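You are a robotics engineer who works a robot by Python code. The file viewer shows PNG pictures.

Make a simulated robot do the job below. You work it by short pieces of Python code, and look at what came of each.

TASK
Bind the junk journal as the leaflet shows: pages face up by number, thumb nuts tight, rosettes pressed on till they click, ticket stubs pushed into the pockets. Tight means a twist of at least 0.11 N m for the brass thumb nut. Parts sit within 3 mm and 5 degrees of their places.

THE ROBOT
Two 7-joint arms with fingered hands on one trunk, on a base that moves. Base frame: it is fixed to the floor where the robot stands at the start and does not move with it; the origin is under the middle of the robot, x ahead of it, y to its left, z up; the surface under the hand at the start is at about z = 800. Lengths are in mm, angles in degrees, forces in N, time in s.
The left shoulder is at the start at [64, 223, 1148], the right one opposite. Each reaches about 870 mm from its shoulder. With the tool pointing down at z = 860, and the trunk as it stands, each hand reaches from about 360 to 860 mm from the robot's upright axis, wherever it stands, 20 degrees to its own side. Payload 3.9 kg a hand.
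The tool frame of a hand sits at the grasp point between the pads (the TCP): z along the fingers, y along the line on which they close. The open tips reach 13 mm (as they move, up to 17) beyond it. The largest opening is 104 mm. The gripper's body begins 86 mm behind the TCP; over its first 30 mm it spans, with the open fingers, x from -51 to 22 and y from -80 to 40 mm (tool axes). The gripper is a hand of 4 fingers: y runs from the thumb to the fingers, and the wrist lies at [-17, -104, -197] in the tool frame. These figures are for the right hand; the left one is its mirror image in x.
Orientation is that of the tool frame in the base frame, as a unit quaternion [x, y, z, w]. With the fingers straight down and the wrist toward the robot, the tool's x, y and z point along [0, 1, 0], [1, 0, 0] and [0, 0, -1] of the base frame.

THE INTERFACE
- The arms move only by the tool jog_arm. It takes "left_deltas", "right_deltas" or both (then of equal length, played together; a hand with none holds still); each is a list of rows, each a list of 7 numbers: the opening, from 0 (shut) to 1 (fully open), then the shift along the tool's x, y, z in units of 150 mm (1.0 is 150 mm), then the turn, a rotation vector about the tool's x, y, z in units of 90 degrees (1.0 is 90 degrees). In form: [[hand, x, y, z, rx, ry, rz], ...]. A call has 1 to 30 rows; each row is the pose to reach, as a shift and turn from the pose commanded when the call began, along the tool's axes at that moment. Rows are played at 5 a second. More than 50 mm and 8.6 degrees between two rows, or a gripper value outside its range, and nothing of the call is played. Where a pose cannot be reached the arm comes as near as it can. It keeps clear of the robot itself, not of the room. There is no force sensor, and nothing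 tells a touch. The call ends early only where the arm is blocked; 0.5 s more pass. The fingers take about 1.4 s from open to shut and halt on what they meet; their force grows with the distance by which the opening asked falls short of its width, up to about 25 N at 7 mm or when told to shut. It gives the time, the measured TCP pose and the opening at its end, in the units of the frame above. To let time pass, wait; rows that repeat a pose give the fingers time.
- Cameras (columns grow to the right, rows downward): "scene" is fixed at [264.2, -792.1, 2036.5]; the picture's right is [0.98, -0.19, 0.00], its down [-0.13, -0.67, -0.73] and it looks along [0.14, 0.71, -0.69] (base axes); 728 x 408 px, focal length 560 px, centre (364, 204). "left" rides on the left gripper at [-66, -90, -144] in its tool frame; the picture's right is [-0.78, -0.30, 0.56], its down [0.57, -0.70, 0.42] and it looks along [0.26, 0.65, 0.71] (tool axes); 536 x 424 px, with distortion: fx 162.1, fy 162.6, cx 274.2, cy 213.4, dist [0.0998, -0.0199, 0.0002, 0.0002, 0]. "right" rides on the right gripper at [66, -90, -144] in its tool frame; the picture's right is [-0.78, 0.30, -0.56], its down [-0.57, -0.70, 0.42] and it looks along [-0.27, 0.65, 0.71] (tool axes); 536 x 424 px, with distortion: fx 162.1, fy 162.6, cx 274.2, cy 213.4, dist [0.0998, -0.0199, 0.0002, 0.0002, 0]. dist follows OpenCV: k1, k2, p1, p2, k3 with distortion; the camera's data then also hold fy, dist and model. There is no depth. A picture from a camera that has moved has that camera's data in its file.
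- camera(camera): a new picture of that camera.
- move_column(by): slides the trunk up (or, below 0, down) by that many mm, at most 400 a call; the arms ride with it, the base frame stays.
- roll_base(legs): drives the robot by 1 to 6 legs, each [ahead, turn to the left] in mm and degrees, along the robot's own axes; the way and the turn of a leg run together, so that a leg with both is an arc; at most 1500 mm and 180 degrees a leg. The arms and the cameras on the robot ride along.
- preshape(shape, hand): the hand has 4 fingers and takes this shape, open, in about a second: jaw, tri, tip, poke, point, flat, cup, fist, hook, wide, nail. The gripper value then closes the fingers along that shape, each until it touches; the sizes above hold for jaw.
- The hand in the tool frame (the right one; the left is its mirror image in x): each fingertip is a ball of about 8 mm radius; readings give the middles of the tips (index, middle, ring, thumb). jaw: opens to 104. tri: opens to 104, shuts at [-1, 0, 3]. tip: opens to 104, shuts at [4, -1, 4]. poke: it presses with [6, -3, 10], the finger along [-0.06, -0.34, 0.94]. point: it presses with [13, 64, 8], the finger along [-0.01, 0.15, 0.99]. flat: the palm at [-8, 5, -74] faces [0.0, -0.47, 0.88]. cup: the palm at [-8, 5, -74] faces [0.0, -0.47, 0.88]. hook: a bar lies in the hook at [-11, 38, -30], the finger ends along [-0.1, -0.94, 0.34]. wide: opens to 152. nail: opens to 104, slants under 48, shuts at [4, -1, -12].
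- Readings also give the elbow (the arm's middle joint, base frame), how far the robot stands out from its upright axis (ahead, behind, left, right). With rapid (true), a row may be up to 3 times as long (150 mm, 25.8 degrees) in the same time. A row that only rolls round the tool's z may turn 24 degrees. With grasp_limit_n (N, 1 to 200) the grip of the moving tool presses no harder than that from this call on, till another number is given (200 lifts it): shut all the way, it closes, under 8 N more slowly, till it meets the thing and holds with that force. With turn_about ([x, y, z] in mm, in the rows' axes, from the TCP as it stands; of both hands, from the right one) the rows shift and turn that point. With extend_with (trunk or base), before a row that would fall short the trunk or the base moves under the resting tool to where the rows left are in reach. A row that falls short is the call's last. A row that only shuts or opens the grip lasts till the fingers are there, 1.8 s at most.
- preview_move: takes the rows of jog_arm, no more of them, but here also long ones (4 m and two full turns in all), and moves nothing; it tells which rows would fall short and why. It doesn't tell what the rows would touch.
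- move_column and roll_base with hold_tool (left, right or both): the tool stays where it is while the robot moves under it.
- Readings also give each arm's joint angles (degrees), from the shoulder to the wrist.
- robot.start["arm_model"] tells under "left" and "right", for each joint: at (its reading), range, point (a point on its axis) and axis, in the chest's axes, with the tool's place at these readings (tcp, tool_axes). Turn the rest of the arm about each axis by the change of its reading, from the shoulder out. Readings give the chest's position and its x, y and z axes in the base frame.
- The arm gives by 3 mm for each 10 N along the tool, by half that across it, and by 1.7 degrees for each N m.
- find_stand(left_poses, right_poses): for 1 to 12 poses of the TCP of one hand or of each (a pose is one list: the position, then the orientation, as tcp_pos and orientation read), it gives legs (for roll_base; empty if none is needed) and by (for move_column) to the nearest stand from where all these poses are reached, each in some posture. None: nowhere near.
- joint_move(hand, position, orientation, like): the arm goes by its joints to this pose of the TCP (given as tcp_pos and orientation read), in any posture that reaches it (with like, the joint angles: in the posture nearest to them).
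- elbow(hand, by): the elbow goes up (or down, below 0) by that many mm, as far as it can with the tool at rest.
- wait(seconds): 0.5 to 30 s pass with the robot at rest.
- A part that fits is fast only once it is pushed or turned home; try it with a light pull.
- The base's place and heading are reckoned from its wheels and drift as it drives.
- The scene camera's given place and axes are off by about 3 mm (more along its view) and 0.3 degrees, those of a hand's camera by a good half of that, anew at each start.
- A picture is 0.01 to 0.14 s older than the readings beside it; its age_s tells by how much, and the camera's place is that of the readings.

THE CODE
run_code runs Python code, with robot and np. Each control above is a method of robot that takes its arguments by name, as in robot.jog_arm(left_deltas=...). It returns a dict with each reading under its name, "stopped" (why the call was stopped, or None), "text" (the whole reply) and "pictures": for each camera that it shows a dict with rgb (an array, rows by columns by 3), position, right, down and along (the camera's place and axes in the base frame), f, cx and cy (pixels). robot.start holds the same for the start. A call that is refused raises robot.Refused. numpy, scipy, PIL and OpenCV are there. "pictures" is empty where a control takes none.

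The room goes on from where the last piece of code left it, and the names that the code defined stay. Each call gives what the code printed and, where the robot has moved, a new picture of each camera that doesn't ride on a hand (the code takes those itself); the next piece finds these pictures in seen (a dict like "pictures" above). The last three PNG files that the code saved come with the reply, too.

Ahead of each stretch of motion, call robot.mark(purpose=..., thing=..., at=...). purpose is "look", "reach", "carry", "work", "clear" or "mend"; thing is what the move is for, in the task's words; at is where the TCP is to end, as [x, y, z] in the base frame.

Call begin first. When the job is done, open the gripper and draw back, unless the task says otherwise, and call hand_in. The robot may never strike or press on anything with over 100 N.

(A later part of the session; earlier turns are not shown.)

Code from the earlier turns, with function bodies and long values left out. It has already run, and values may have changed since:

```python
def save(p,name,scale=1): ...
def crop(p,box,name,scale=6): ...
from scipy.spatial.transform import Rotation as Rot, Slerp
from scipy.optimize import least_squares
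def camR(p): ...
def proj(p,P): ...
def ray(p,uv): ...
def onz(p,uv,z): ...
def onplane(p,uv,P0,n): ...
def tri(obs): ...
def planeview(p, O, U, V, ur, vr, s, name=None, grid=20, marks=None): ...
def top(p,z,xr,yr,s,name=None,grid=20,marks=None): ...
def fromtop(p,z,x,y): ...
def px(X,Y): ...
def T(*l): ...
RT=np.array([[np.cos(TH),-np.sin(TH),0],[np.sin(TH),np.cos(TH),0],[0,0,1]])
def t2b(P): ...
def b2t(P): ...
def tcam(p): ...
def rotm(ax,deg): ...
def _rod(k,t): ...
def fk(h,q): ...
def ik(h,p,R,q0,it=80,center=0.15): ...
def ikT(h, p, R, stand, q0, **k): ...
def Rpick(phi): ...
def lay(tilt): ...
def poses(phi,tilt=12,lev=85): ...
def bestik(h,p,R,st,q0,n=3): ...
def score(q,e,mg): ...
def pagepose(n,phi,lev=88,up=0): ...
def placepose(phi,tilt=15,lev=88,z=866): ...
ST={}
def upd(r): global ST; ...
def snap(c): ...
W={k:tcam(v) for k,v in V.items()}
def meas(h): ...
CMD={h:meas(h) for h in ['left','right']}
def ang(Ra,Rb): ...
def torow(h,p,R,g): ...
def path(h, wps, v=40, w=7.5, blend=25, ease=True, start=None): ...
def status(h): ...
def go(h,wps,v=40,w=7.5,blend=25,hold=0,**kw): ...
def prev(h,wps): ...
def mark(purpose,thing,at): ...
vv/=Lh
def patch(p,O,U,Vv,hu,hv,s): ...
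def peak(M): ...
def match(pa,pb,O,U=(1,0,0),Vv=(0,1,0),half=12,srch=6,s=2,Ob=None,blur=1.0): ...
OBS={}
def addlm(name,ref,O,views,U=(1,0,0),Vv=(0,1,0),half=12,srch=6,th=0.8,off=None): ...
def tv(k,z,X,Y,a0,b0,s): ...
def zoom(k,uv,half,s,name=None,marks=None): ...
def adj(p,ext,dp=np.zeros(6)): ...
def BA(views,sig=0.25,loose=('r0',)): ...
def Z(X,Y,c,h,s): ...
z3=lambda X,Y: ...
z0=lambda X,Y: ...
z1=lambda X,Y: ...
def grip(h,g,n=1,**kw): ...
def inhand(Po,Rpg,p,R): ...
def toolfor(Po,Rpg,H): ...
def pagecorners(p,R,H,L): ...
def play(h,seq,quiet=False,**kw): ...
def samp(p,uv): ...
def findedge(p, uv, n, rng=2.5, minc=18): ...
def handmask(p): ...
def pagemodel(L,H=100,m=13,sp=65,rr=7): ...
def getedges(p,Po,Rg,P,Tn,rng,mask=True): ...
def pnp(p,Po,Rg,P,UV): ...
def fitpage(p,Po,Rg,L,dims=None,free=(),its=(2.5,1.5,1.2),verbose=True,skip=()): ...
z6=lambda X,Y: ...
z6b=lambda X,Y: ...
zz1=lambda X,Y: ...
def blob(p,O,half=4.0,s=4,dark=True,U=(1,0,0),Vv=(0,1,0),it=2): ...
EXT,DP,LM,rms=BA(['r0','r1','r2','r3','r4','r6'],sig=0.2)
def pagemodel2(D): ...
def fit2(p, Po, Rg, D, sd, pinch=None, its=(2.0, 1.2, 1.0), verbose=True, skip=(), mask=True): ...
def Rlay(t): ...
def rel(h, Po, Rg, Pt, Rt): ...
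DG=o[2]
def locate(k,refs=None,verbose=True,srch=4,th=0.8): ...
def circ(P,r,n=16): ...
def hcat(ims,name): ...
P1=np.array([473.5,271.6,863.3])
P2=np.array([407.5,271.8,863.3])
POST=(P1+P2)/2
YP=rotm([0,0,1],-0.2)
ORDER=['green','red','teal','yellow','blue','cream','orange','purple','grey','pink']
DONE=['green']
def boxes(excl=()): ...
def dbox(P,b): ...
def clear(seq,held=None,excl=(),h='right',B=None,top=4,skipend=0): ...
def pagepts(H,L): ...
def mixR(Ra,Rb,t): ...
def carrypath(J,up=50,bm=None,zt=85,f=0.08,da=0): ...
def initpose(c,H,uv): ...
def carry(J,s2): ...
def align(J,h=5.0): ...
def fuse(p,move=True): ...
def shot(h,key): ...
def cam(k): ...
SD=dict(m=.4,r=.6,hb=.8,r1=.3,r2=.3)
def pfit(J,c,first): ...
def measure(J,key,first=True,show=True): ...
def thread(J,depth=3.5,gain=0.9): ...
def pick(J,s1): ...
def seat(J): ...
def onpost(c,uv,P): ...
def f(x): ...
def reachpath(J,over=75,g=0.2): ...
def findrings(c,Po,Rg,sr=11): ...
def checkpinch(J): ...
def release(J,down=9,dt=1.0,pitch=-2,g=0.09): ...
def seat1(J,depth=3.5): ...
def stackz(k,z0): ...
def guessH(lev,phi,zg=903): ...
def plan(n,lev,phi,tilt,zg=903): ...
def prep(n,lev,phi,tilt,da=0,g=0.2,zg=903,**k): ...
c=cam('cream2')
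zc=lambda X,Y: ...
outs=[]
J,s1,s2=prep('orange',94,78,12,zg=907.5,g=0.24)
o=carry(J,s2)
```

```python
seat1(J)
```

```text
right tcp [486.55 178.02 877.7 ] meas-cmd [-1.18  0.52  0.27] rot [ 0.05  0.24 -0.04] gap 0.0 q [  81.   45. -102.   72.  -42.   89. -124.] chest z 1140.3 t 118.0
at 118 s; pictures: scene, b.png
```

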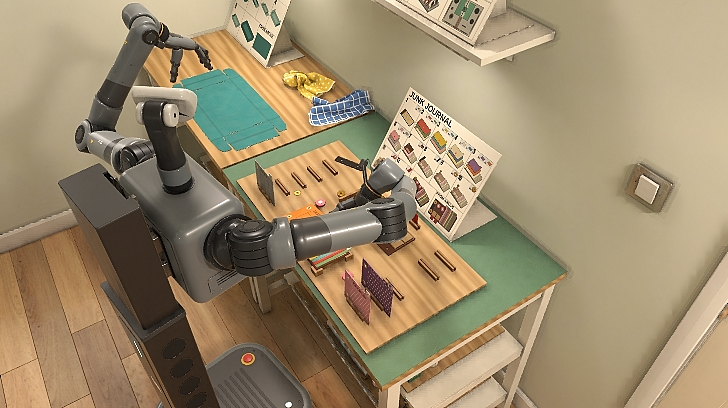

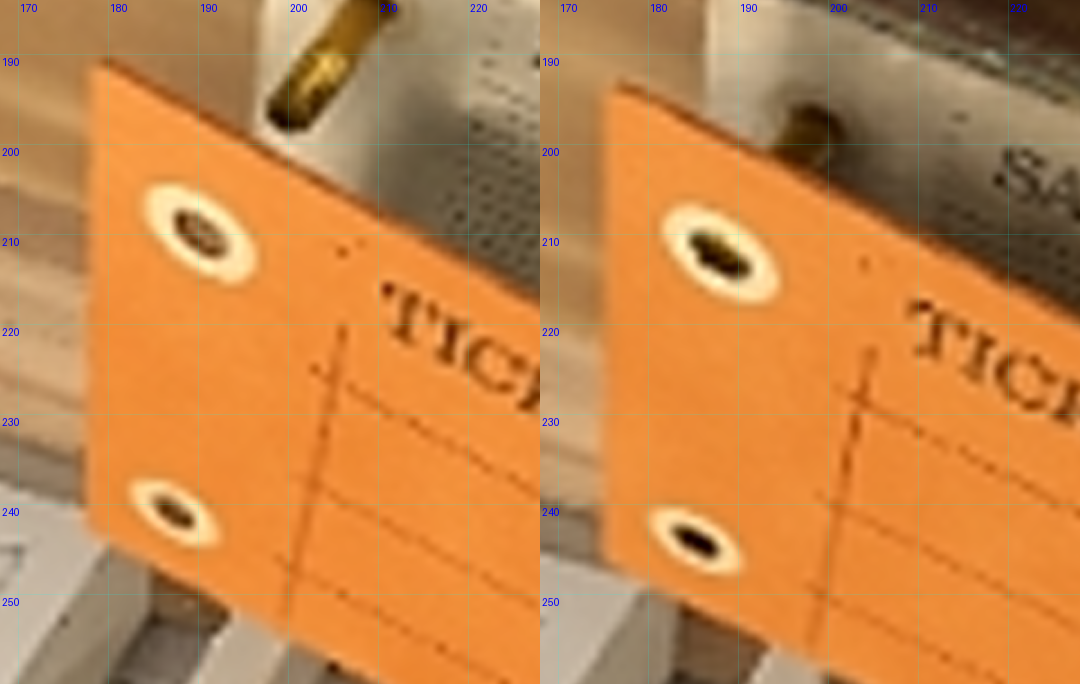

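```python
H2=J['H']
locate('orange4'); c=cam('orange4'); o=pfit(J,c,True)
print('unforced would be',c['tcp']+c['R']@H2[0]-POST)
zoom('orange4',(195,222),(28,36),16,'a.png',np.vstack([proj(c,circ(P1-[0,0,1],2.5)),proj(c,circ(P2-[0,0,1],2.5)),proj(c,circ(P1-[0,0,21],3))]))
for k in ['red4','teal4','yellow4','blue4','cream4']:
    locate(k,verbose=False); cc=cam(k); print(k,cc['tcp']-cc['cmd'][0])
```

```text
locate [-0.64  0.83  0.22 -0.11 -0.02  0.08] {'ros': (0.05, -0.06), 'blk': (0.74, 1.13), 'rail': (-0.59, 0.88), 'rail2': (-0.62, -0.01), 'ch1': (0.12, 0.45), 'jig': (-0.03, -0.09), 'jig2': (-0.23, -0.05), 'cc': (0.6, 0.83), 'gold': (-0.19, -0.1), 'ch2': (0.01, 0.0), 'wash': (0.12, 0.03)}
fit [440.42 272.08 863.46] sd [0.49 0.15 0.3 ] rot [-10.12   1.06  -0.01] pinch y -2.21 {'m': 14.3, 'r': 133.1, 'hb': 52.2, 'r1': 7.0, 'r2': 6.8} {'bot': (35, 0.1), 'left': (24, 0.06), 'right': (12, 0.1), 'ring-1': (27, 0.01), 'ring1': (27, 0.09)}
in hand [81.47 -4.04 66.49] off [-0.08  0.38  0.16] tcp-cmd [-1.91  0.68  0.05]
unforced would be [ 1.05 -0.09 -3.61]
red4 [-2.56  0.05  0.27]
teal4 [-2.44  0.26 -0.16]
yellow4 [-2.33 -0.59  0.12]
blue4 [-1.51  0.82 -0.37]
cream4 [-1.74  0.8  -0.19]
at 118 s; pictures: a.png
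```

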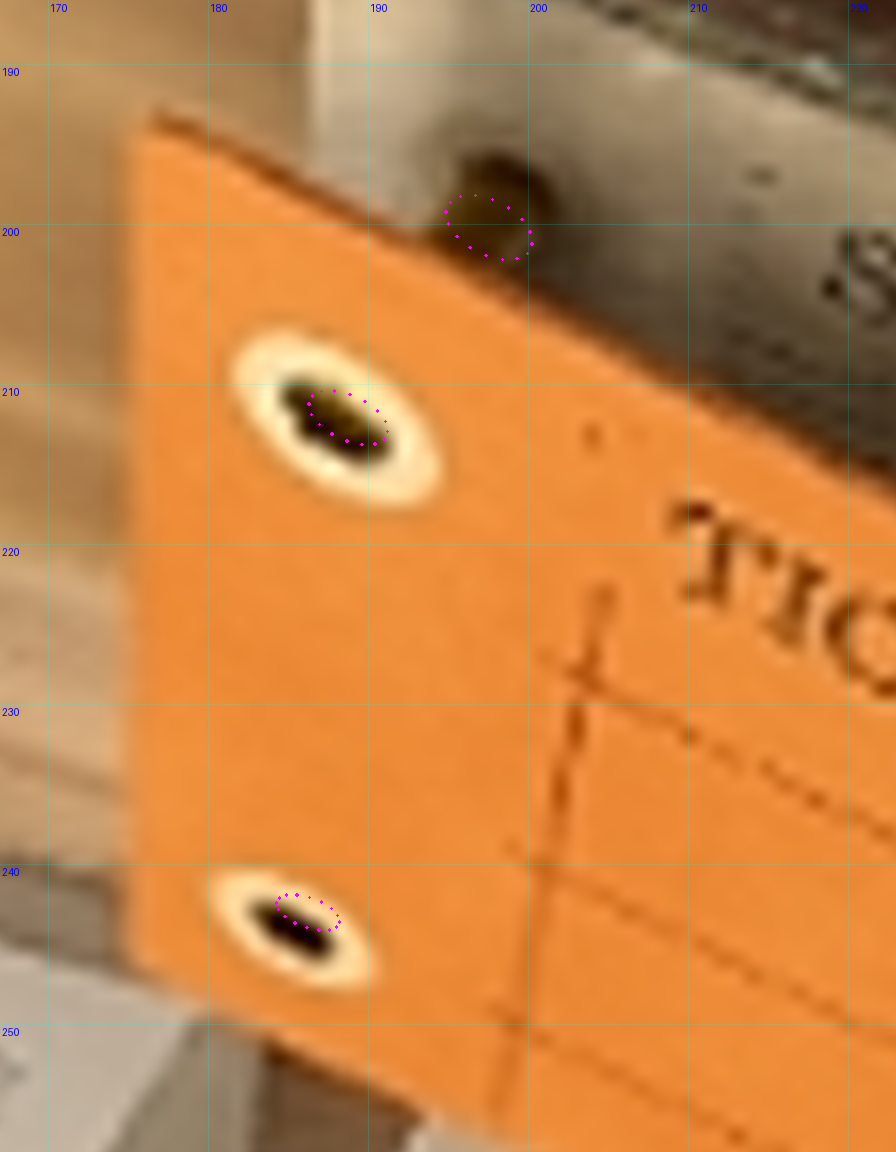

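```python
p,R=CMD['right']
play('right',[(p+[-0.8,-0.5,0],R,0),(p+[-1.4,-0.8,-0.5],R,0),(p+[-1.4,-0.8,-2],R,0)])
shot('right','orange4b')
hcat([zoom('orange4',(198,222),(30,38),9),zoom('orange4b',(198,222),(30,38),9)],'b.png')
```

```text
right tcp [484.48 175.63 873.6 ] meas-cmd [-1.85 -1.07 -1.83] rot [ 0.02  0.13 -0.15] gap 0.0 q [  80.   45. -102.   73.  -43.   89. -124.] chest z 1140.3 t 119.7
at 120 s; pictures: scene, b.png
```

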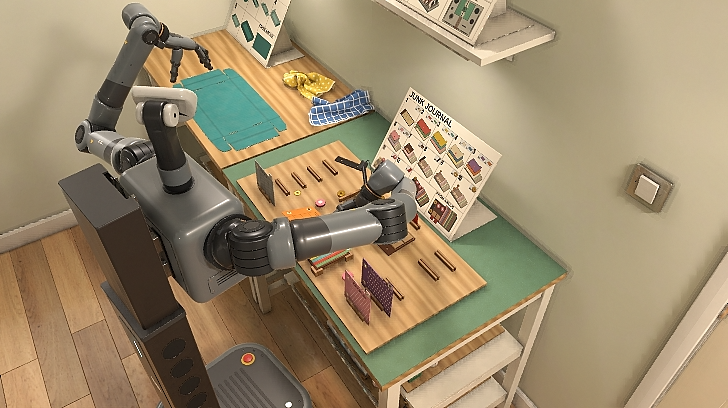

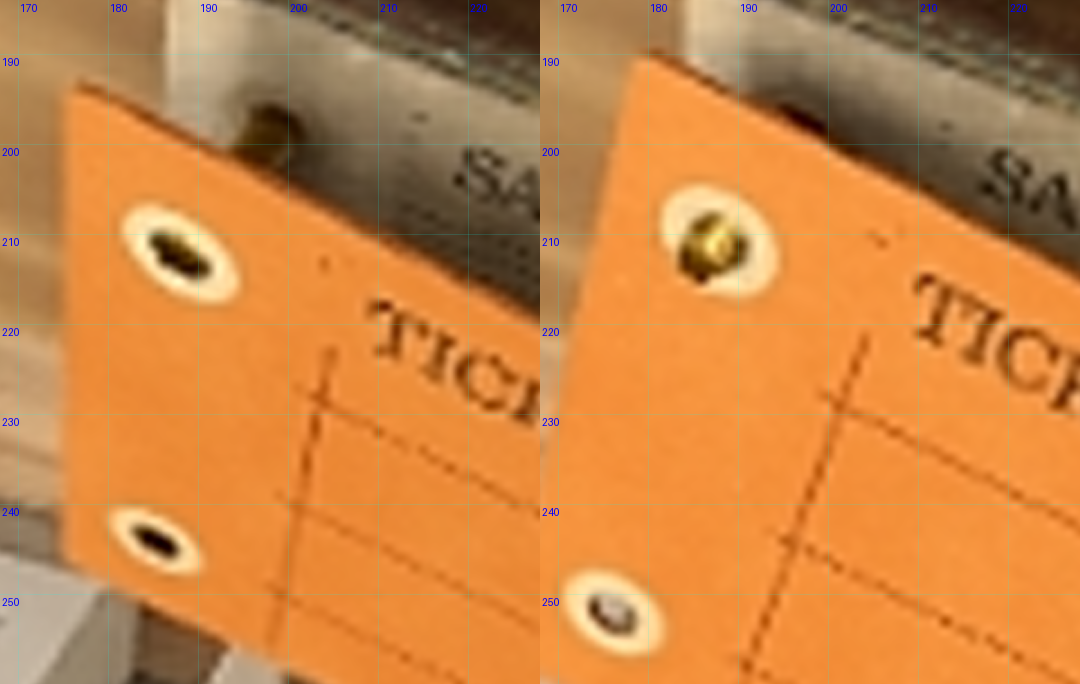

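```python
locate('orange4b',verbose=False); c=cam('orange4b'); print(ST['right_fingertips'])
zc=lambda X,Y:Z(X-540,Y,(198,222),(30,38),9)
Po,Rg=initpose(c,J['H'],np.array([zc(719,241),zc(613,612)]))
D=dict(DG); D.update(m=14,ht=52.3,hb=52.25,r=133,r1=7,r2=7)
Rg=rotm([0,1,0],12)@Rlay(11); 
def f(x):
    R=Rot.from_rotvec(np.radians(x[3:])).as_matrix()@Rg; P=x[:3]
    return np.r_[((proj(c,np.array([P+33*R[:,0],P-33*R[:,0]]))-np.array([zc(719,241),zc(613,612)]))/.3).ravel(),(P+33*R[:,0]-P1)[:2]/.5,((P-c['tcp'])@R[:,2]-2)/1.,x[3:]/10]
x=least_squares(f,np.r_[POST,0,0,0]).x; Po=x[:3]; Rg=Rot.from_rotvec(np.radians(x[3:])).as_matrix()@Rg
o=fit2(c,Po,Rg,D,SD,(-2,1.5),its=(3,2,1.2,1),skip=('top',))
print('far',o[0]+33*o[1][:,0],'near',o[0]-33*o[1][:,0])
Hn=inhand(o[0],o[1],c['tcp'],c['R']); print('tcp in page',-Hn[1].T@Hn[0],'before',-H2[1].T@H2[0], np.degrees(Rot.from_matrix(H2[1].T@Hn[1]).as_rotvec()))
zoom('orange4b',(245,245),(100,75),6,'a.png',o[3])
```

```text
[[7.1, 2.6, 4.0], [-11.2, 2.3, 3.2], [-29.9, 0.2, -0.2], [2.1, -1.3, -0.5]]
fit [441.73 272.09 867.96] sd [0.69 0.21 0.42] rot [-10.49  15.01  -0.88] pinch y -0.83 {'m': 14.0, 'r': 132.4, 'hb': 52.2, 'r1': 7.0, 'r2': 7.0} {'bot': (35, 0.09), 'left': (24, 0.09), 'right': (14, 0.0), 'ring-1': (27, 0.02), 'ring1': (30, 0.01)}
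far [473.6  270.81 859.5 ] near [409.86 273.37 876.41]
tcp in page [ 42.9  -95.68   0.26] before [ 45.03 -94.74  -1.9 ] [ 1.26 15.12  1.23]
at 120 s; pictures: a.png
```

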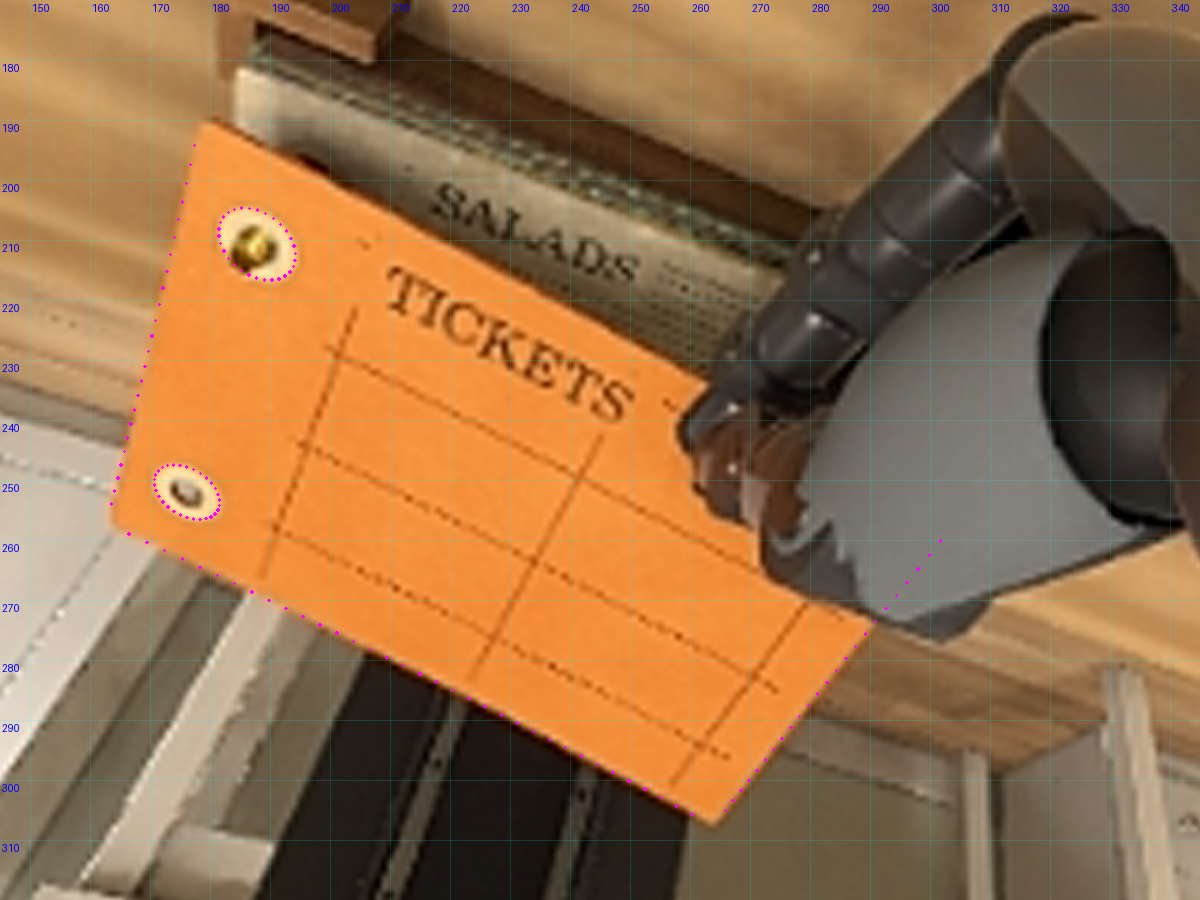

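```python
J['H']=Hn; J['Po'],J['Rp']=o[:2]
def aboutfar(J,pitch,tilt,zfar,n,dxy=(0,0)):
    Rt=YP@rotm([0,1,0],pitch)@rotm([1,0,0],-tilt); F0=J['Po']+33*J['Rp'][:,0]; F1=np.r_[P1[:2]+np.array(dxy),zfar]
    seq=[]
    for t in np.linspace(0,1,n+1)[1:]:
        Rr=mixR(J['Rp'],Rt,t); F=F0+(F1-F0)*t
        p,R=rel('right',J['Po'],J['Rp'],F-33*Rr[:,0],Rr); seq.append((p,R,0))
    return seq
mark('mend','page 7 (orange), pivoted in the pinch',CMD['right'][0])
seq=aboutfar(J,5.5,10,859.3,4,(0,-0.3)); print(seq[-1][0]-CMD['right'][0])
play('right',seq); shot('right','orange4c'); locate('orange4c',verbose=False); c=cam('orange4c'); print(DP['orange4c'],ST['right_fingertips'])
o=fit2(c,c['tcp']+c['R']@Hn[0],c['R']@Hn[1],D,SD,(-0.8,1.0),its=(3,2,1.2,1),skip=('top',))
print('far',o[0]+33*o[1][:,0],'near',o[0]-33*o[1][:,0])
zoom('orange4c',(225,235),(80,65),7,'a.png',np.vstack([o[3],proj(c,circ(P2-[0,0,1],2.5))]))
```

```text
[0.4  0.75 0.88]
right tcp [485.58 177.23 875.5 ] meas-cmd [-1.15 -0.21 -0.82] rot [ 0.09 -0.1   0.07] gap 0.0 q [  84.   49. -103.   80.  -48.   82. -123.] chest z 1141.5 t 121.0
[-0.7   0.22  0.91 -0.01 -0.01  0.  ] [[7.1, 2.6, 4.0], [-11.2, 2.3, 3.2], [-29.1, 0.9, 0.7], [1.3, -1.8, 0.4]]
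fit [440.25 271.29 860.5 ] sd [0.6  0.18 0.52] rot [-10.31   1.49   0.28] pinch y -0.52 {'m': 14.1, 'r': 132.8, 'hb': 52.0, 'r1': 7.0, 'r2': 7.0} {'bot': (35, 0.08), 'left': (24, 0.09), 'right': (14, 0.01), 'ring-1': (30, 0.02), 'ring1': (30, 0.07)}
far [473.24 271.38 859.63] near [407.27 271.21 861.37]
at 121 s; pictures: scene, a.png
```

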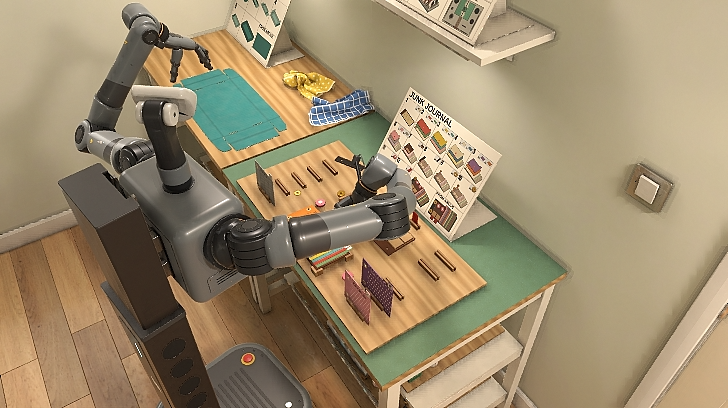

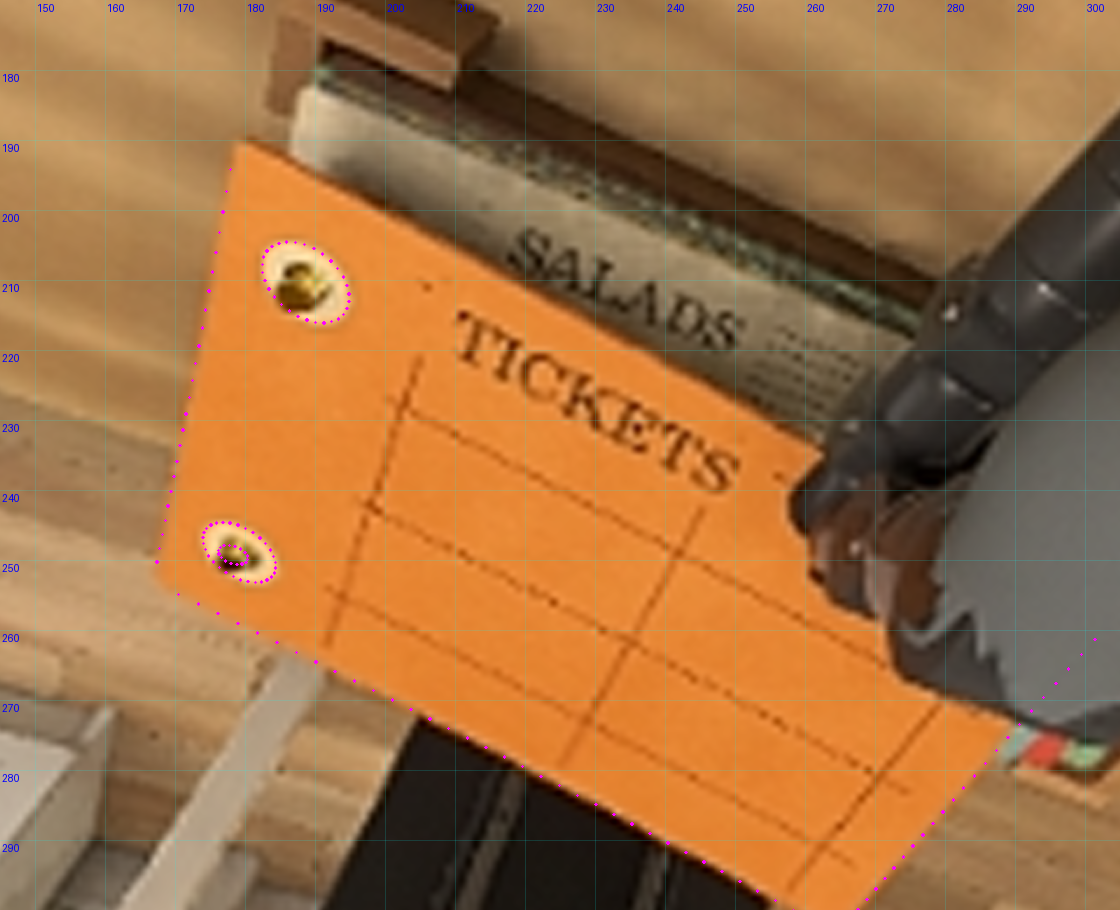

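```python
J['H']=inhand(o[0],o[1],c['tcp'],c['R']); J['Po'],J['Rp']=o[:2]
mark('carry','page 7 (orange)',CMD['right'][0]-[0,0,5])
seq=aboutfar(J,-1,11,853.5,3,(0,-0.2)); print(seq[-1][0])
play('right',seq)
def letgo(J,g=0.09):
    p,R=CMD['right']
    mark('clear','page %d (%s)'%(ORDER.index(J['n'])+1,J['n']),p-R[:,2]*45+[0,0,25])
    grip('right',g); DONE.append(J['n'])
    go('right',[(p-R[:,2]*30,R,g),(p-R[:,2]*45+[0,0,25],R,0.2)],v=14,blend=8)
    k=J['n']+'5'; shot('right',k); zoom(k,(260,225),(110,95),4,'c.png')
letgo(J)
```

```text
[485.65 177.6  871.88]
right tcp [485.19 177.07 872.5 ] meas-cmd [-0.47 -0.53  0.62] rot [-0.2   0.21 -0.32] gap 0.0 q [  85.   49. -103.   82.  -50.   80. -121.] chest z 1141.5 t 121.8
right tcp [485.37 176.99 872.5 ] meas-cmd [-0.28 -0.61  0.62] rot [-0.25  0.11 -0.21] gap 9.4 q [  85.   49. -103.   82.  -50.   80. -121.] chest z 1141.5 t 123.3
[[7.9, 12.2, 3.6], [-10.7, 12.0, 4.1], [-31.4, 13.4, -0.5], [-0.1, -13.3, 2.8]]
right tcp [526.46 169.36 912.1 ] meas-cmd [-0.63  0.47 -0.  ] rot [-0.2   0.21 -0.32] gap 21.2 q [  87.   49. -101.   74.  -48.   88. -125.] chest z 1141.5 t 125.0
at 125 s; pictures: scene, c.png
```

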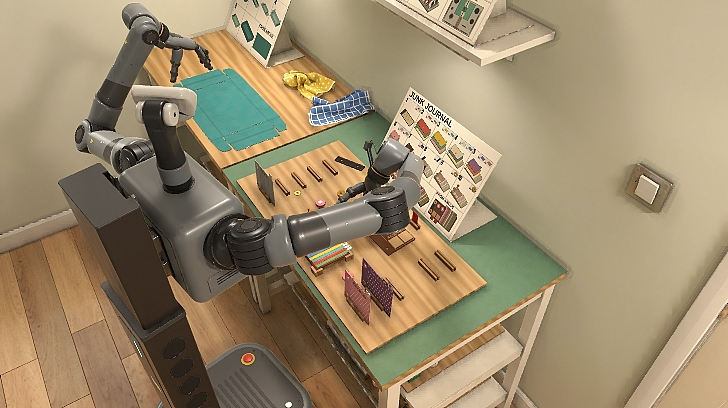

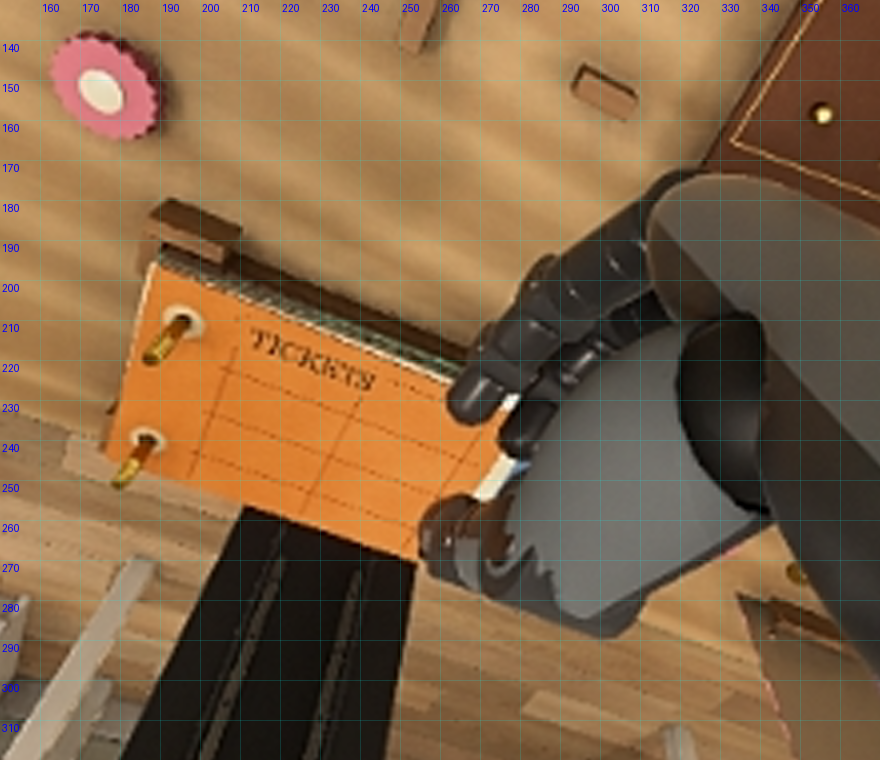

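```python
J,s1,s2=prep('purple',86,72,13,zg=904,g=0.22)
q=np.array(ST['right_joint angles'])
def standnow(): 
    c=b2t(ST['chest position']); ax=b2t(np.array(ST['chest axes'])[0]); return (c[0],c[1],np.degrees(np.arctan2(ax[1],ax[0])),c[2])
print(standnow())
def track(h,seq,st=None,q=None,center=0.03,it=14,every=3):
    st=st or standnow(); q=np.array(ST[h+'_joint angles']) if q is None else q; worst=1e9; we=0
    for i,s in enumerate(seq):
        q,e,mg,pts=ikT(h,s[0],s[1],st,q,it=it+12,center=center); worst=min(worst,mg); we=max(we,e)
        if every and (i%every==0 or i==len(seq)-1): print(i,round(e,1),round(mg),q.round(),pts[3].round())
    return worst,we,q
print(track('right',s1)[:2])
```

```text
13 19 [ 474.  -119.1  904. ] [482.55 186.96 899.67]
[(('hand', 'pinktab'), (15.0, 9)), (('hand', 'pink'), (24.2, 9)), (('hand', 'board'), (73.7, 9)), (('hand', 'stack'), (88.1, 0))]
[(('hand', 'stack'), (15.3, 17)), (('held', 'post0'), (17.3, 17)), (('held', 'post1'), (17.3, 17)), (('held', 'stack'), (27.4, 2)), (('hand', 'board'), (33.7, 17)), (('hand', 'pinktab'), (37.1, 0))]
right hand would fall short: row 9, 10 (row 9: joint 2, 4 at its end (1 is at the shoulder); short by 68.0 mm and 2.0 degrees; another posture of the arm reaches the last pose; with extend_with the robot looks for a place from which the rows are in reach)
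right fingertips at the last pose, as now bent (base frame): [[372.0, 362.0, 880.0], [373.0, 343.0, 882.0], [378.0, 324.0, 885.0], [368.0, 358.0, 918.0]]
(np.float64(65.16048469082948), np.float64(150.74346166536102), np.float64(9.546468821545552), np.float64(1141.5))
0 0.0 30 [  88.   54.  -99.   80.  -51.   85. -123.] [ 460. -153. 1193.]
3 0.0 38 [  92.   80.  -93.  106.  -65.   77. -120.] [ 385. -250. 1238.]
6 0.0 17 [  88.  110.  -89.  127.  -77.   63. -128.] [ 251. -320. 1246.]
9 0.0 3 [  84.  144.  -98.  139.  -76.   40. -157.] [  82. -306. 1243.]
12 0.0 5 [  77.  142. -113.  137.  -79.   19. -167.] [  90. -306. 1250.]
(np.float64(0.0), np.float64(20.497503094128206))
at 125 s; pictures: scene
```

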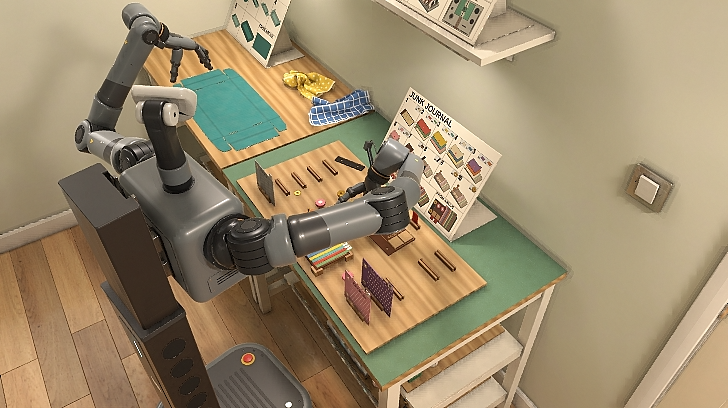

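```python
def mkpaths(n,lev,phi,tilt,zg,over,start,zt=75,up=40):
    J=plan(n,lev,phi,tilt,zg); J['ph']=J['ph']+[2.2,-0.6,0.5]
    p,R=start; pg,Rg=J['pg'],J['Rg']; top_=pg+[0,0,over]; m=p+(top_-p)*0.3; m[2]=max(p[2]+45,955)
    s1=path('right',[(m,mixR(R,Rg,0.35),.22),(top_,Rg,.22),(pg,Rg,.22)],start=(p,R,.2),blend=20)
    s2=carrypath(J,up=up,zt=zt)
    return J,s1,s2
st0=standnow()
for phi in [60,66,72]:
  for z in [1280,1320,1360,1400]:
    st=st0[:3]+(z,); q=np.array(ST['right_joint angles'])
    for zz in np.linspace(st0[3],z,6): q,e,mg,_=ikT('right',*CMD['right'],st0[:3]+(zz,),q,it=30,center=0.03)
    line='%d %d hold:%d/%d'%(phi,z,e,mg); start=CMD['right']
    for n,lev,t in [('purple',86,13),('grey',77,14),('pink',68,15)]:
        Jx,a,b=mkpaths(n,lev,phi,t,904,48,start)
        w1,e1,q=track('right',a,st,q,every=0); qq=q; w2,e2,q=track('right',b+[(Jx['ph']-[0,0,25],Jx['Rh'],0)],st,q,every=0)
        line+=' | %s %d/%d %d/%d j6=%d'%(n,e1,w1,e2,w2,qq[5]); start=(Jx['ph']-Jx['Rh'][:,2]*45,Jx['Rh'])
    print(line)
```

```text
60 1280 hold:0/32 | purple 275/0 226/0 j6=23 | grey 0/17 0/5 j6=66 | pink 231/0 185/0 j6=20
60 1320 hold:0/34 | purple 5/0 170/0 j6=-13 | grey 0/17 0/9 j6=62 | pink 0/16 205/0 j6=-25
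60 1360 hold:0/33 | purple 0/28 84/0 j6=-22 | grey 0/12 29/0 j6=61 | pink 301/0 0/7 j6=-1
60 1400 hold:0/28 | purple 0/33 0/12 j6=-12 | grey 0/0 53/0 j6=62 | pink 68/0 0/5 j6=-5
66 1280 hold:0/32 | purple 0/16 493/0 j6=-12 | grey 745/0 703/0 j6=84 | pink 436/0 136/0 j6=3
66 1320 hold:0/34 | purple 194/0 158/0 j6=13 | grey 0/15 0/11 j6=69 | pink 202/0 106/0 j6=5
66 1360 hold:0/33 | purple 12/0 0/13 j6=5 | grey 0/9 0/12 j6=67 | pink 215/0 0/4 j6=7
66 1400 hold:0/28 | purple 0/1 0/8 j6=3 | grey 0/5 0/8 j6=64 | pink 0/0 0/1 j6=4
72 1280 hold:0/32 | purple 25/0 0/1 j6=14 | grey 0/24 0/11 j6=68 | pink 0/1 138/0 j6=13
72 1320 hold:0/34 | purple 92/0 54/0 j6=17 | grey 0/20 0/14 j6=70 | pink 191/0 89/0 j6=13
72 1360 hold:0/33 | purple 8/0 0/8 j6=14 | grey 0/18 0/18 j6=68 | pink 175/0 0/1 j6=16
72 1400 hold:0/28 | purple 6/0 88/0 j6=13 | grey 0/9 50/0 j6=65 | pink 92/0 150/0 j6=13
at 125 s; pictures: none, as the robot has not moved
```

```python
def evalstand(st,phi,names=(('purple',86,13),('grey',77,14),('pink',68,15)),center=0.05):
    q=np.array(ST['right_joint angles'])
    for t in np.linspace(0,1,8): q,e,mg,_=ikT('right',*CMD['right'],tuple(np.array(st0)*(1-t)+np.array(st)*t),q,it=30,center=center)
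    line='%d %s hold:%d/%d'%(phi,np.round(st),e,mg); start=CMD['right']
    for n,lev,t in names:
        Jx,a,b=mkpaths(n,lev,phi,t,904,48,start)
        w1,e1,q=track('right',a,st,q,every=0,center=center); qq=q; w2,e2,q=track('right',b+[(Jx['ph']-[0,0,25],Jx['Rh'],0)],st,q,every=0,center=center)
        line+=' | %s %d/%d %d/%d j6=%d'%(n,e1,w1,e2,w2,qq[5]); start=(Jx['ph']-Jx['Rh'][:,2]*45,Jx['Rh'])
    print(line,q.round())
for phi in [58,68]:
    for back,hd,z in [(70,9.5,1142),(100,9.5,1142),(70,9.5,1230),(100,9.5,1200),(0,-5,1142),(0,-12,1142),(0,-5,1230),(0,-12,1200),(40,0,1200)]:
        evalstand((st0[0]-back*np.cos(np.radians(9.5)),st0[1]-back*np.sin(np.radians(9.5)),hd,z),phi)
```

```text
58 [  -4.  139.   10. 1142.] hold:0/16 | purple 48/0 7/0 j6=30 | grey 0/25 0/11 j6=59 | pink 44/0 41/0 j6=30 [  71.   42.  -86.   62.  -49.   87. -111.]
58 [ -33.  134.   10. 1142.] hold:0/11 | purple 86/0 17/0 j6=23 | grey 0/21 0/17 j6=55 | pink 11/0 5/0 j6=31 [  73.   36.  -88.   50.  -47.   91. -115.]
58 [  -4.  139.   10. 1230.] hold:0/20 | purple 262/0 213/0 j6=26 | grey 0/22 0/13 j6=58 | pink 188/0 133/0 j6=23 [  64.   33.  -87.   49.  -52.   85. -118.]
58 [ -33.  134.   10. 1200.] hold:0/12 | purple 254/0 198/0 j6=24 | grey 0/23 0/18 j6=54 | pink 156/0 97/0 j6=24 [  68.   30.  -87.   41.  -50.   90. -120.]
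58 [  65.  151.   -5. 1142.] hold:0/18 | purple 134/0 55/0 j6=17 | grey 0/27 0/10 j6=57 | pink 61/0 59/0 j6=30 [  76.   29.  -90.   65.  -49.   85. -108.]
58 [  65.  151.  -12. 1142.] hold:0/13 | purple 19/0 0/1 j6=20 | grey 0/21 0/16 j6=53 | pink 109/0 39/0 j6=14 [  79.   17.  -91.   54.  -48.   88. -112.]
58 [  65.  151.   -5. 1230.] hold:0/21 | purple 18/0 0/1 j6=29 | grey 0/20 0/12 j6=59 | pink 276/0 229/0 j6=25 [  67.   21.  -88.   52.  -57.   84. -114.]
58 [  65.  151.  -12. 1200.] hold:0/15 | purple 5/0 0/3 j6=20 | grey 0/16 0/17 j6=54 | pink 35/0 0/4 j6=22 [  69.   10.  -82.   45.  -62.   91. -115.]
58 [  26.  144.    0. 1200.] hold:0/17 | purple 539/0 344/0 j6=2 | grey 0/26 0/14 j6=56 | pink 198/0 131/0 j6=22 [  70.   25.  -88.   50.  -52.   87. -115.]
68 [  -4.  139.   10. 1142.] hold:0/16 | purple 0/5 0/7 j6=15 | grey 0/16 0/16 j6=61 | pink 0/3 15/0 j6=16 [  74.   34.  -88.   50.  -50.   96. -119.]
68 [ -33.  134.   10. 1142.] hold:0/11 | purple 0/9 0/9 j6=15 | grey 0/10 0/14 j6=58 | pink 0/10 0/4 j6=14 [  75.   26.  -90.   35.  -49.  102. -125.]
68 [  -4.  139.   10. 1230.] hold:0/20 | purple 0/4 0/8 j6=0 | grey 0/18 0/17 j6=60 | pink 0/6 534/0 j6=-9 [ -66.  147.   35.   72.    1.   72. -148.]
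68 [ -33.  134.   10. 1200.] hold:0/12 | purple 0/10 0/10 j6=7 | grey 0/10 0/14 j6=57 | pink 0/12 0/5 j6=5 [  70.   17.  -87.   20.  -55.  102. -132.]
68 [  65.  151.   -5. 1142.] hold:0/18 | purple 0/13 0/7 j6=17 | grey 0/18 0/15 j6=59 | pink 0/2 63/0 j6=14 [  78.   21.  -91.   54.  -51.   94. -116.]
68 [  65.  151.  -12. 1142.] hold:0/13 | purple 0/18 0/13 j6=23 | grey 0/13 0/16 j6=55 | pink 0/6 0/1 j6=19 [  81.    7.  -93.   41.  -49.   99. -121.]
68 [  65.  151.   -5. 1230.] hold:0/21 | purple 0/17 0/10 j6=11 | grey 0/15 0/17 j6=59 | pink 0/7 25/0 j6=10 [  69.   12.  -88.   39.  -60.   94. -124.]
68 [  65.  151.  -12. 1200.] hold:0/15 | purple 0/20 0/14 j6=18 | grey 0/12 0/14 j6=55 | pink 0/9 0/2 j6=15 [  75.    0.  -92.   29.  -55.   99. -127.]
68 [  26.  144.    0. 1200.] hold:0/17 | purple 0/19 0/12 j6=11 | grey 0/16 0/19 j6=58 | pink 0/8 0/1 j6=9 [  71.   15.  -88.   35.  -56.   97. -125.]
at 125 s; pictures: none, as the robot has not moved
```

```python
for phi in [70,75]:
    for st in [(65,151,-12,1142),(65,151,-17,1142),(65,151,-12,1100),(40,149,-8,1142),(30,149,-5,1142),(30,149,-10,1142),(-20,137,9.5,1142),(-20,137,9.5,1100)]:
        evalstand(st,phi)
```

```text
70 [  65  151  -12 1142] hold:0/13 | purple 0/17 0/13 j6=25 | grey 0/11 0/15 j6=56 | pink 0/6 0/0 j6=21 [  82.    5.  -94.   38.  -49.  101. -123.]
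70 [  65  151  -17 1142] hold:0/9 | purple 0/16 0/10 j6=28 | grey 0/6 0/10 j6=53 | pink 0/7 0/4 j6=25 [  84.   -7.  -97.   23.  -47.  105. -129.]
70 [  65  151  -12 1100] hold:0/11 | purple 0/16 0/13 j6=29 | grey 0/10 0/13 j6=57 | pink 0/5 0/1 j6=26 [  86.    9.  -95.   44.  -45.  101. -121.]
70 [  40  149   -8 1142] hold:0/12 | purple 0/17 0/12 j6=24 | grey 0/9 0/13 j6=56 | pink 0/8 0/2 j6=20 [  81.    7.  -94.   33.  -49.  102. -126.]
70 [  30  149   -5 1142] hold:0/12 | purple 0/18 0/13 j6=23 | grey 0/10 0/13 j6=57 | pink 0/7 0/2 j6=19 [  80.   11.  -93.   35.  -49.  102. -125.]
70 [  30  149  -10 1142] hold:0/6 | purple 0/15 0/9 j6=26 | grey 1/2 0/9 j6=54 | pink 0/4 0/6 j6=23 [  82.   -3.  -97.   17.  -48.  108. -132.]
70 [ -20.  137.   10. 1142.] hold:0/13 | purple 0/13 0/13 j6=16 | grey 0/11 0/14 j6=61 | pink 0/8 0/1 j6=14 [  75.   28.  -90.   40.  -50.  101. -124.]
70 [ -20.  137.   10. 1100.] hold:0/11 | purple 0/12 0/12 j6=24 | grey 0/9 0/13 j6=61 | pink 0/6 0/2 j6=25 [  79.   32.  -91.   45.  -46.  102. -121.]
75 [  65  151  -12 1142] hold:0/13 | purple 0/16 0/10 j6=30 | grey 0/6 0/10 j6=59 | pink 0/4 0/0 j6=28 [  83.   -0.  -97.   29.  -48.  105. -130.]
75 [  65  151  -17 1142] hold:0/9 | purple 0/16 0/5 j6=33 | grey 29/0 0/3 j6=53 | pink 32/0 2/2 j6=30 [  86.  -17. -132.    8.  -16.  111. -140.]
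75 [  65  151  -12 1100] hold:0/11 | purple 0/15 0/9 j6=34 | grey 0/5 0/9 j6=60 | pink 0/3 0/1 j6=31 [  88.    4.  -98.   37.  -44.  106. -126.]
75 [  40  149   -8 1142] hold:0/12 | purple 0/17 0/8 j6=30 | grey 0/2 0/8 j6=59 | pink 0/4 0/2 j6=27 [  82.    0.  -98.   22.  -48.  108. -133.]
75 [  30  149   -5 1142] hold:0/12 | purple 0/17 0/8 j6=28 | grey 0/4 0/8 j6=59 | pink 0/5 0/2 j6=26 [  81.    5.  -96.   25.  -49.  107. -132.]
75 [  30  149  -10 1142] hold:0/6 | purple 0/15 0/1 j6=31 | grey 59/0 2/1 j6=53 | pink 64/0 84/0 j6=29 [  86.  -12. -147.    7.    8.  112. -142.]
75 [ -20.  137.   10. 1142.] hold:0/13 | purple 0/18 0/9 j6=22 | grey 0/6 0/10 j6=63 | pink 0/6 0/1 j6=19 [  76.   23.  -92.   32.  -50.  106. -130.]
75 [ -20.  137.   10. 1100.] hold:0/11 | purple 0/15 0/8 j6=28 | grey 0/4 0/8 j6=64 | pink 0/5 0/2 j6=27 [  81.   28.  -94.   39.  -45.  106. -127.]
at 125 s; pictures: none, as the robot has not moved
```

```python
def turnbase(deg):
    before={h:meas(h) for h in CMD}; s0=standnow()
    r=upd(robot.roll_base(legs=[[0,deg]])); s1_=standnow(); print(np.round(s0,1),np.round(s1_,1),ST['robot x, y, heading'])
    Rz=rotm([0,0,1],s1_[2]-s0[2])
    for h in CMD:
        p,R=CMD[h]; pn=Rz@(p-[s0[0],s0[1],0])+[s1_[0],s1_[1],0]
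        m=meas(h); print(h,'carried cmd',pn,'meas',m[0],ang(Rz@R,m[1]))
        CMD[h]=((pn+m[0]+(p-before[h][0]))/2,mixR(Rz@R,m[1],.5))
J=plan('purple',86,70,13,904)
cen=np.array([st0[0],st0[1],0]); Rz=rotm([0,0,1],21.5)
A=cen+Rz@(J['pg']+[6,30,70]-cen); RA=Rz@J['Rg']; print(A)
p,R=CMD['right']
seq=path('right',[(p+[0,-15,45],mixR(R,RA,.3),.22),(A,RA,.22)])
clear(seq); r=prev('right',seq); assert 'every row' in r['text']
mark('reach','page 8 (purple)',J['pg'])
play('right',seq); turnbase(-21.5)
shot('right','p0'); shot('left','lp0'); save(W['p0'],'a.png',2); save(W['lp0'],'b.png',2)
```

```text
[539.04  79.63 974.  ]
[(('hand', 'cover'), (50.0, 0)), (('hand', 'stack'), (54.3, 0)), (('hand', 'board'), (64.9, 0)), (('hand', 'tickets'), (105.3, 0))]
every row is in reach
right fingertips at the last pose, as now bent (base frame): [[474.0, 297.0, 973.0], [486.0, 284.0, 966.0], [500.0, 270.0, 963.0], [453.0, 266.0, 971.0]]
right tcp [538.36  79.87 974.3 ] meas-cmd [-0.68  0.25  0.3 ] rot [-0.   -0.12  0.22] gap 22.9 q [  88.  103.  -93.  128.  -86.   34. -140.] chest z 1144.3 t 127.9
[  64.   150.3    9.5 1144.3] [  63.9  149.8  -11.7 1144.3] [-1.8, 165.9, 10.6]
left carried cmd [ 525.53  576.19 1151.8 ] meas [ 525.03  578.15 1151.9 ] 0.26755692881558474
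right carried cmd [481.09 -88.17 974.  ] meas [478.94 -88.16 974.9 ] 0.3036451422557072
at 130 s; pictures: scene, a.png, b.png
```

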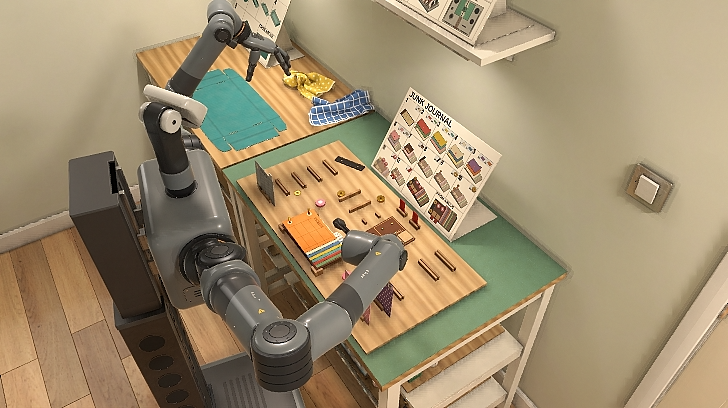

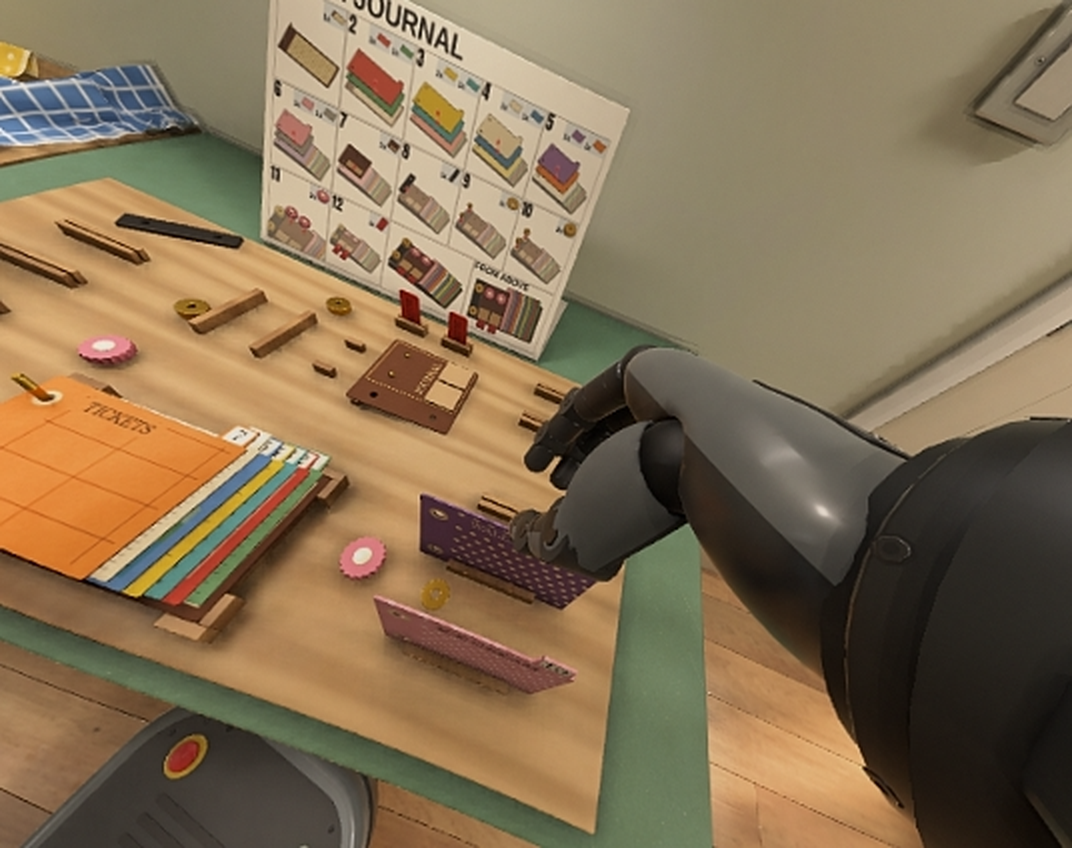

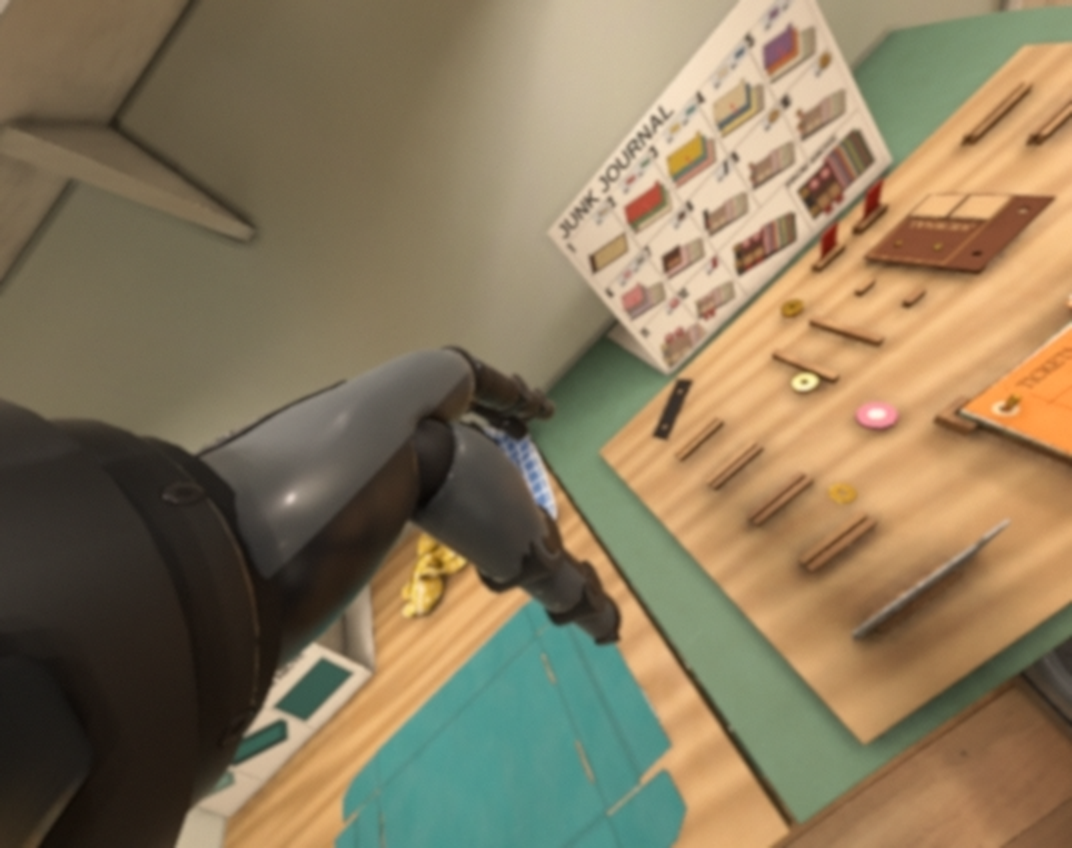

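```python
TOFF=np.zeros(3)
def b2t(P): return np.asarray(P,float)@RT+TOFF
def t2b(P): return (np.asarray(P,float)-TOFF)@RT.T
def tcam(p):
    q=dict(p); q['position']=b2t(p['position'])
    for k in ['right','down','along']: q[k]=np.asarray(p[k],float)@RT
    return q
def standnow(): 
    c=b2t(ST['chest position']); ax=np.array(ST['chest axes'])[0]@RT; return (c[0],c[1],np.degrees(np.arctan2(ax[1],ax[0])),c[2])
c=cam('p0'); X=[];U=[]
def trym(n,rk,O,hf,U_=(1,0,0),V_=(0,1,0),k='p0',th=0.75,srch=7):
    m=match(cam(rk),cam(k),O,U_,V_,half=hf,srch=srch,blur=1.3)
    if m and m[1]>th: X.append(np.array(O,float)); U.append(m[0]); print(n,round(float(m[1]),2),(m[0]-proj(cam(k),O)).round(1),end='; ')
for n in LM:
    if n.startswith('lf') and len(OBS[n])>2: trym(n,'r3',LM[n],22,(0,-1,0),vv)
trym('rosL','r1',LM['rosL'],14); trym('rosR','r0',[450,19.5,823.4],14); trym('washR','r0',[444.5,-47.5,814.5],13); trym('nut2','r3',LM['nut2'],12); trym('stud2','r3',LM['stud2'],10); trym('ch1','r3',LM['ch1'],10); trym('ch2','r3',LM['ch2'],10)
def planar(k,X,U):
    X=np.array(X);U=np.array(U); s=standnow(); cen=np.array([s[0],s[1],0])
    def mv(x):
        Rz=rotm([0,0,1],x[2]); dp=np.r_[Rz@(W[k]['position']-cen)+cen+[x[0],x[1],0]-W[k]['position'],0,0,x[2]]+x[3:]; return dp
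    def f(x):
        e=((proj(adj(W[k],EXT,mv(x)),X)-U)/0.3).ravel(); e=np.sign(e)*np.sqrt(2*np.log1p(e*e/2))
        return np.r_[e,x/np.array([2,2,1,.5,.5,.6,.08,.08,.08])]
    x=least_squares(f,np.zeros(9)).x; print('\nplanar',x,'dp',mv(x),np.abs(proj(adj(W[k],EXT,mv(x)),X)-U).mean()); return x,cen
x,cen=planar('p0',X,U)
top(c,813,(380,560),(-200,60),4,'a.png',20)
```

```text
lf30_240 0.99 [-2.4 -1.3]; lf30_285 0.8 [-2.3 -1.6]; lf75_150 0.99 [-2.6 -1.7]; lf75_195 0.99 [-2.4 -1.6]; lf75_240 0.99 [-2.3 -1.3]; lf75_285 0.89 [-2.  -1.5]; lf120_150 1.0 [-2.2 -1.7]; lf120_195 0.99 [-2.3 -1.5]; lf120_240 1.0 [-2.1 -1.3]; lf120_285 0.95 [-1.9 -1.4]; lf165_150 1.0 [-2.2 -1.7]; lf165_195 1.0 [-2.  -1.5]; lf165_240 0.99 [-2.  -1.4]; lf165_285 0.95 [-1.7 -1.5]; lf210_150 0.99 [-2.1 -1.7]; lf210_195 0.99 [-2.  -1.5]; lf210_240 0.99 [-1.8 -1.3]; lf255_105 0.99 [-2.1 -1.8]; lf255_150 0.99 [-1.9 -1.6]; lf255_195 1.0 [-1.8 -1.5]; lf255_240 0.99 [-1.7 -1.4]; lf255_285 0.88 [-1.9 -1.4]; lf300_105 0.99 [-2.  -1.8]; lf300_150 0.99 [-1.8 -1.6]; lf300_195 0.97 [-1.8 -1.5]; lf300_240 1.0 [-1.6 -1.4]; lf345_105 0.99 [-1.8 -1.7]; lf345_150 0.99 [-1.7 -1.6]; lf345_195 0.98 [-1.6 -1.6]; lf345_240 0.99 [-1.6 -1.4]; lf390_105 0.99 [-1.9 -1.7]; lf390_150 0.99 [-1.8 -1.7]; lf390_195 0.98 [-1.7 -1.5]; lf390_240 0.99 [-1.5 -1.4]; rosL 0.91 [-2.5 -0.7]; rosR 0.98 [-0.7 -1.5]; washR 0.96 [-0.5 -1.8]; stud2 0.76 [-1.3 -1.4]; ch1 0.99 [-1.5 -1.2]; ch2 0.76 [-0.8 -1.2]; 
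planar [-0.19  0.7  -0.46 -0.01  0.04 -0.37 -0.03  0.1  -0.01] dp [-2.   -1.86 -0.37 -0.03  0.1  -0.47] 0.08008672808782435
at 130 s; pictures: a.png
```

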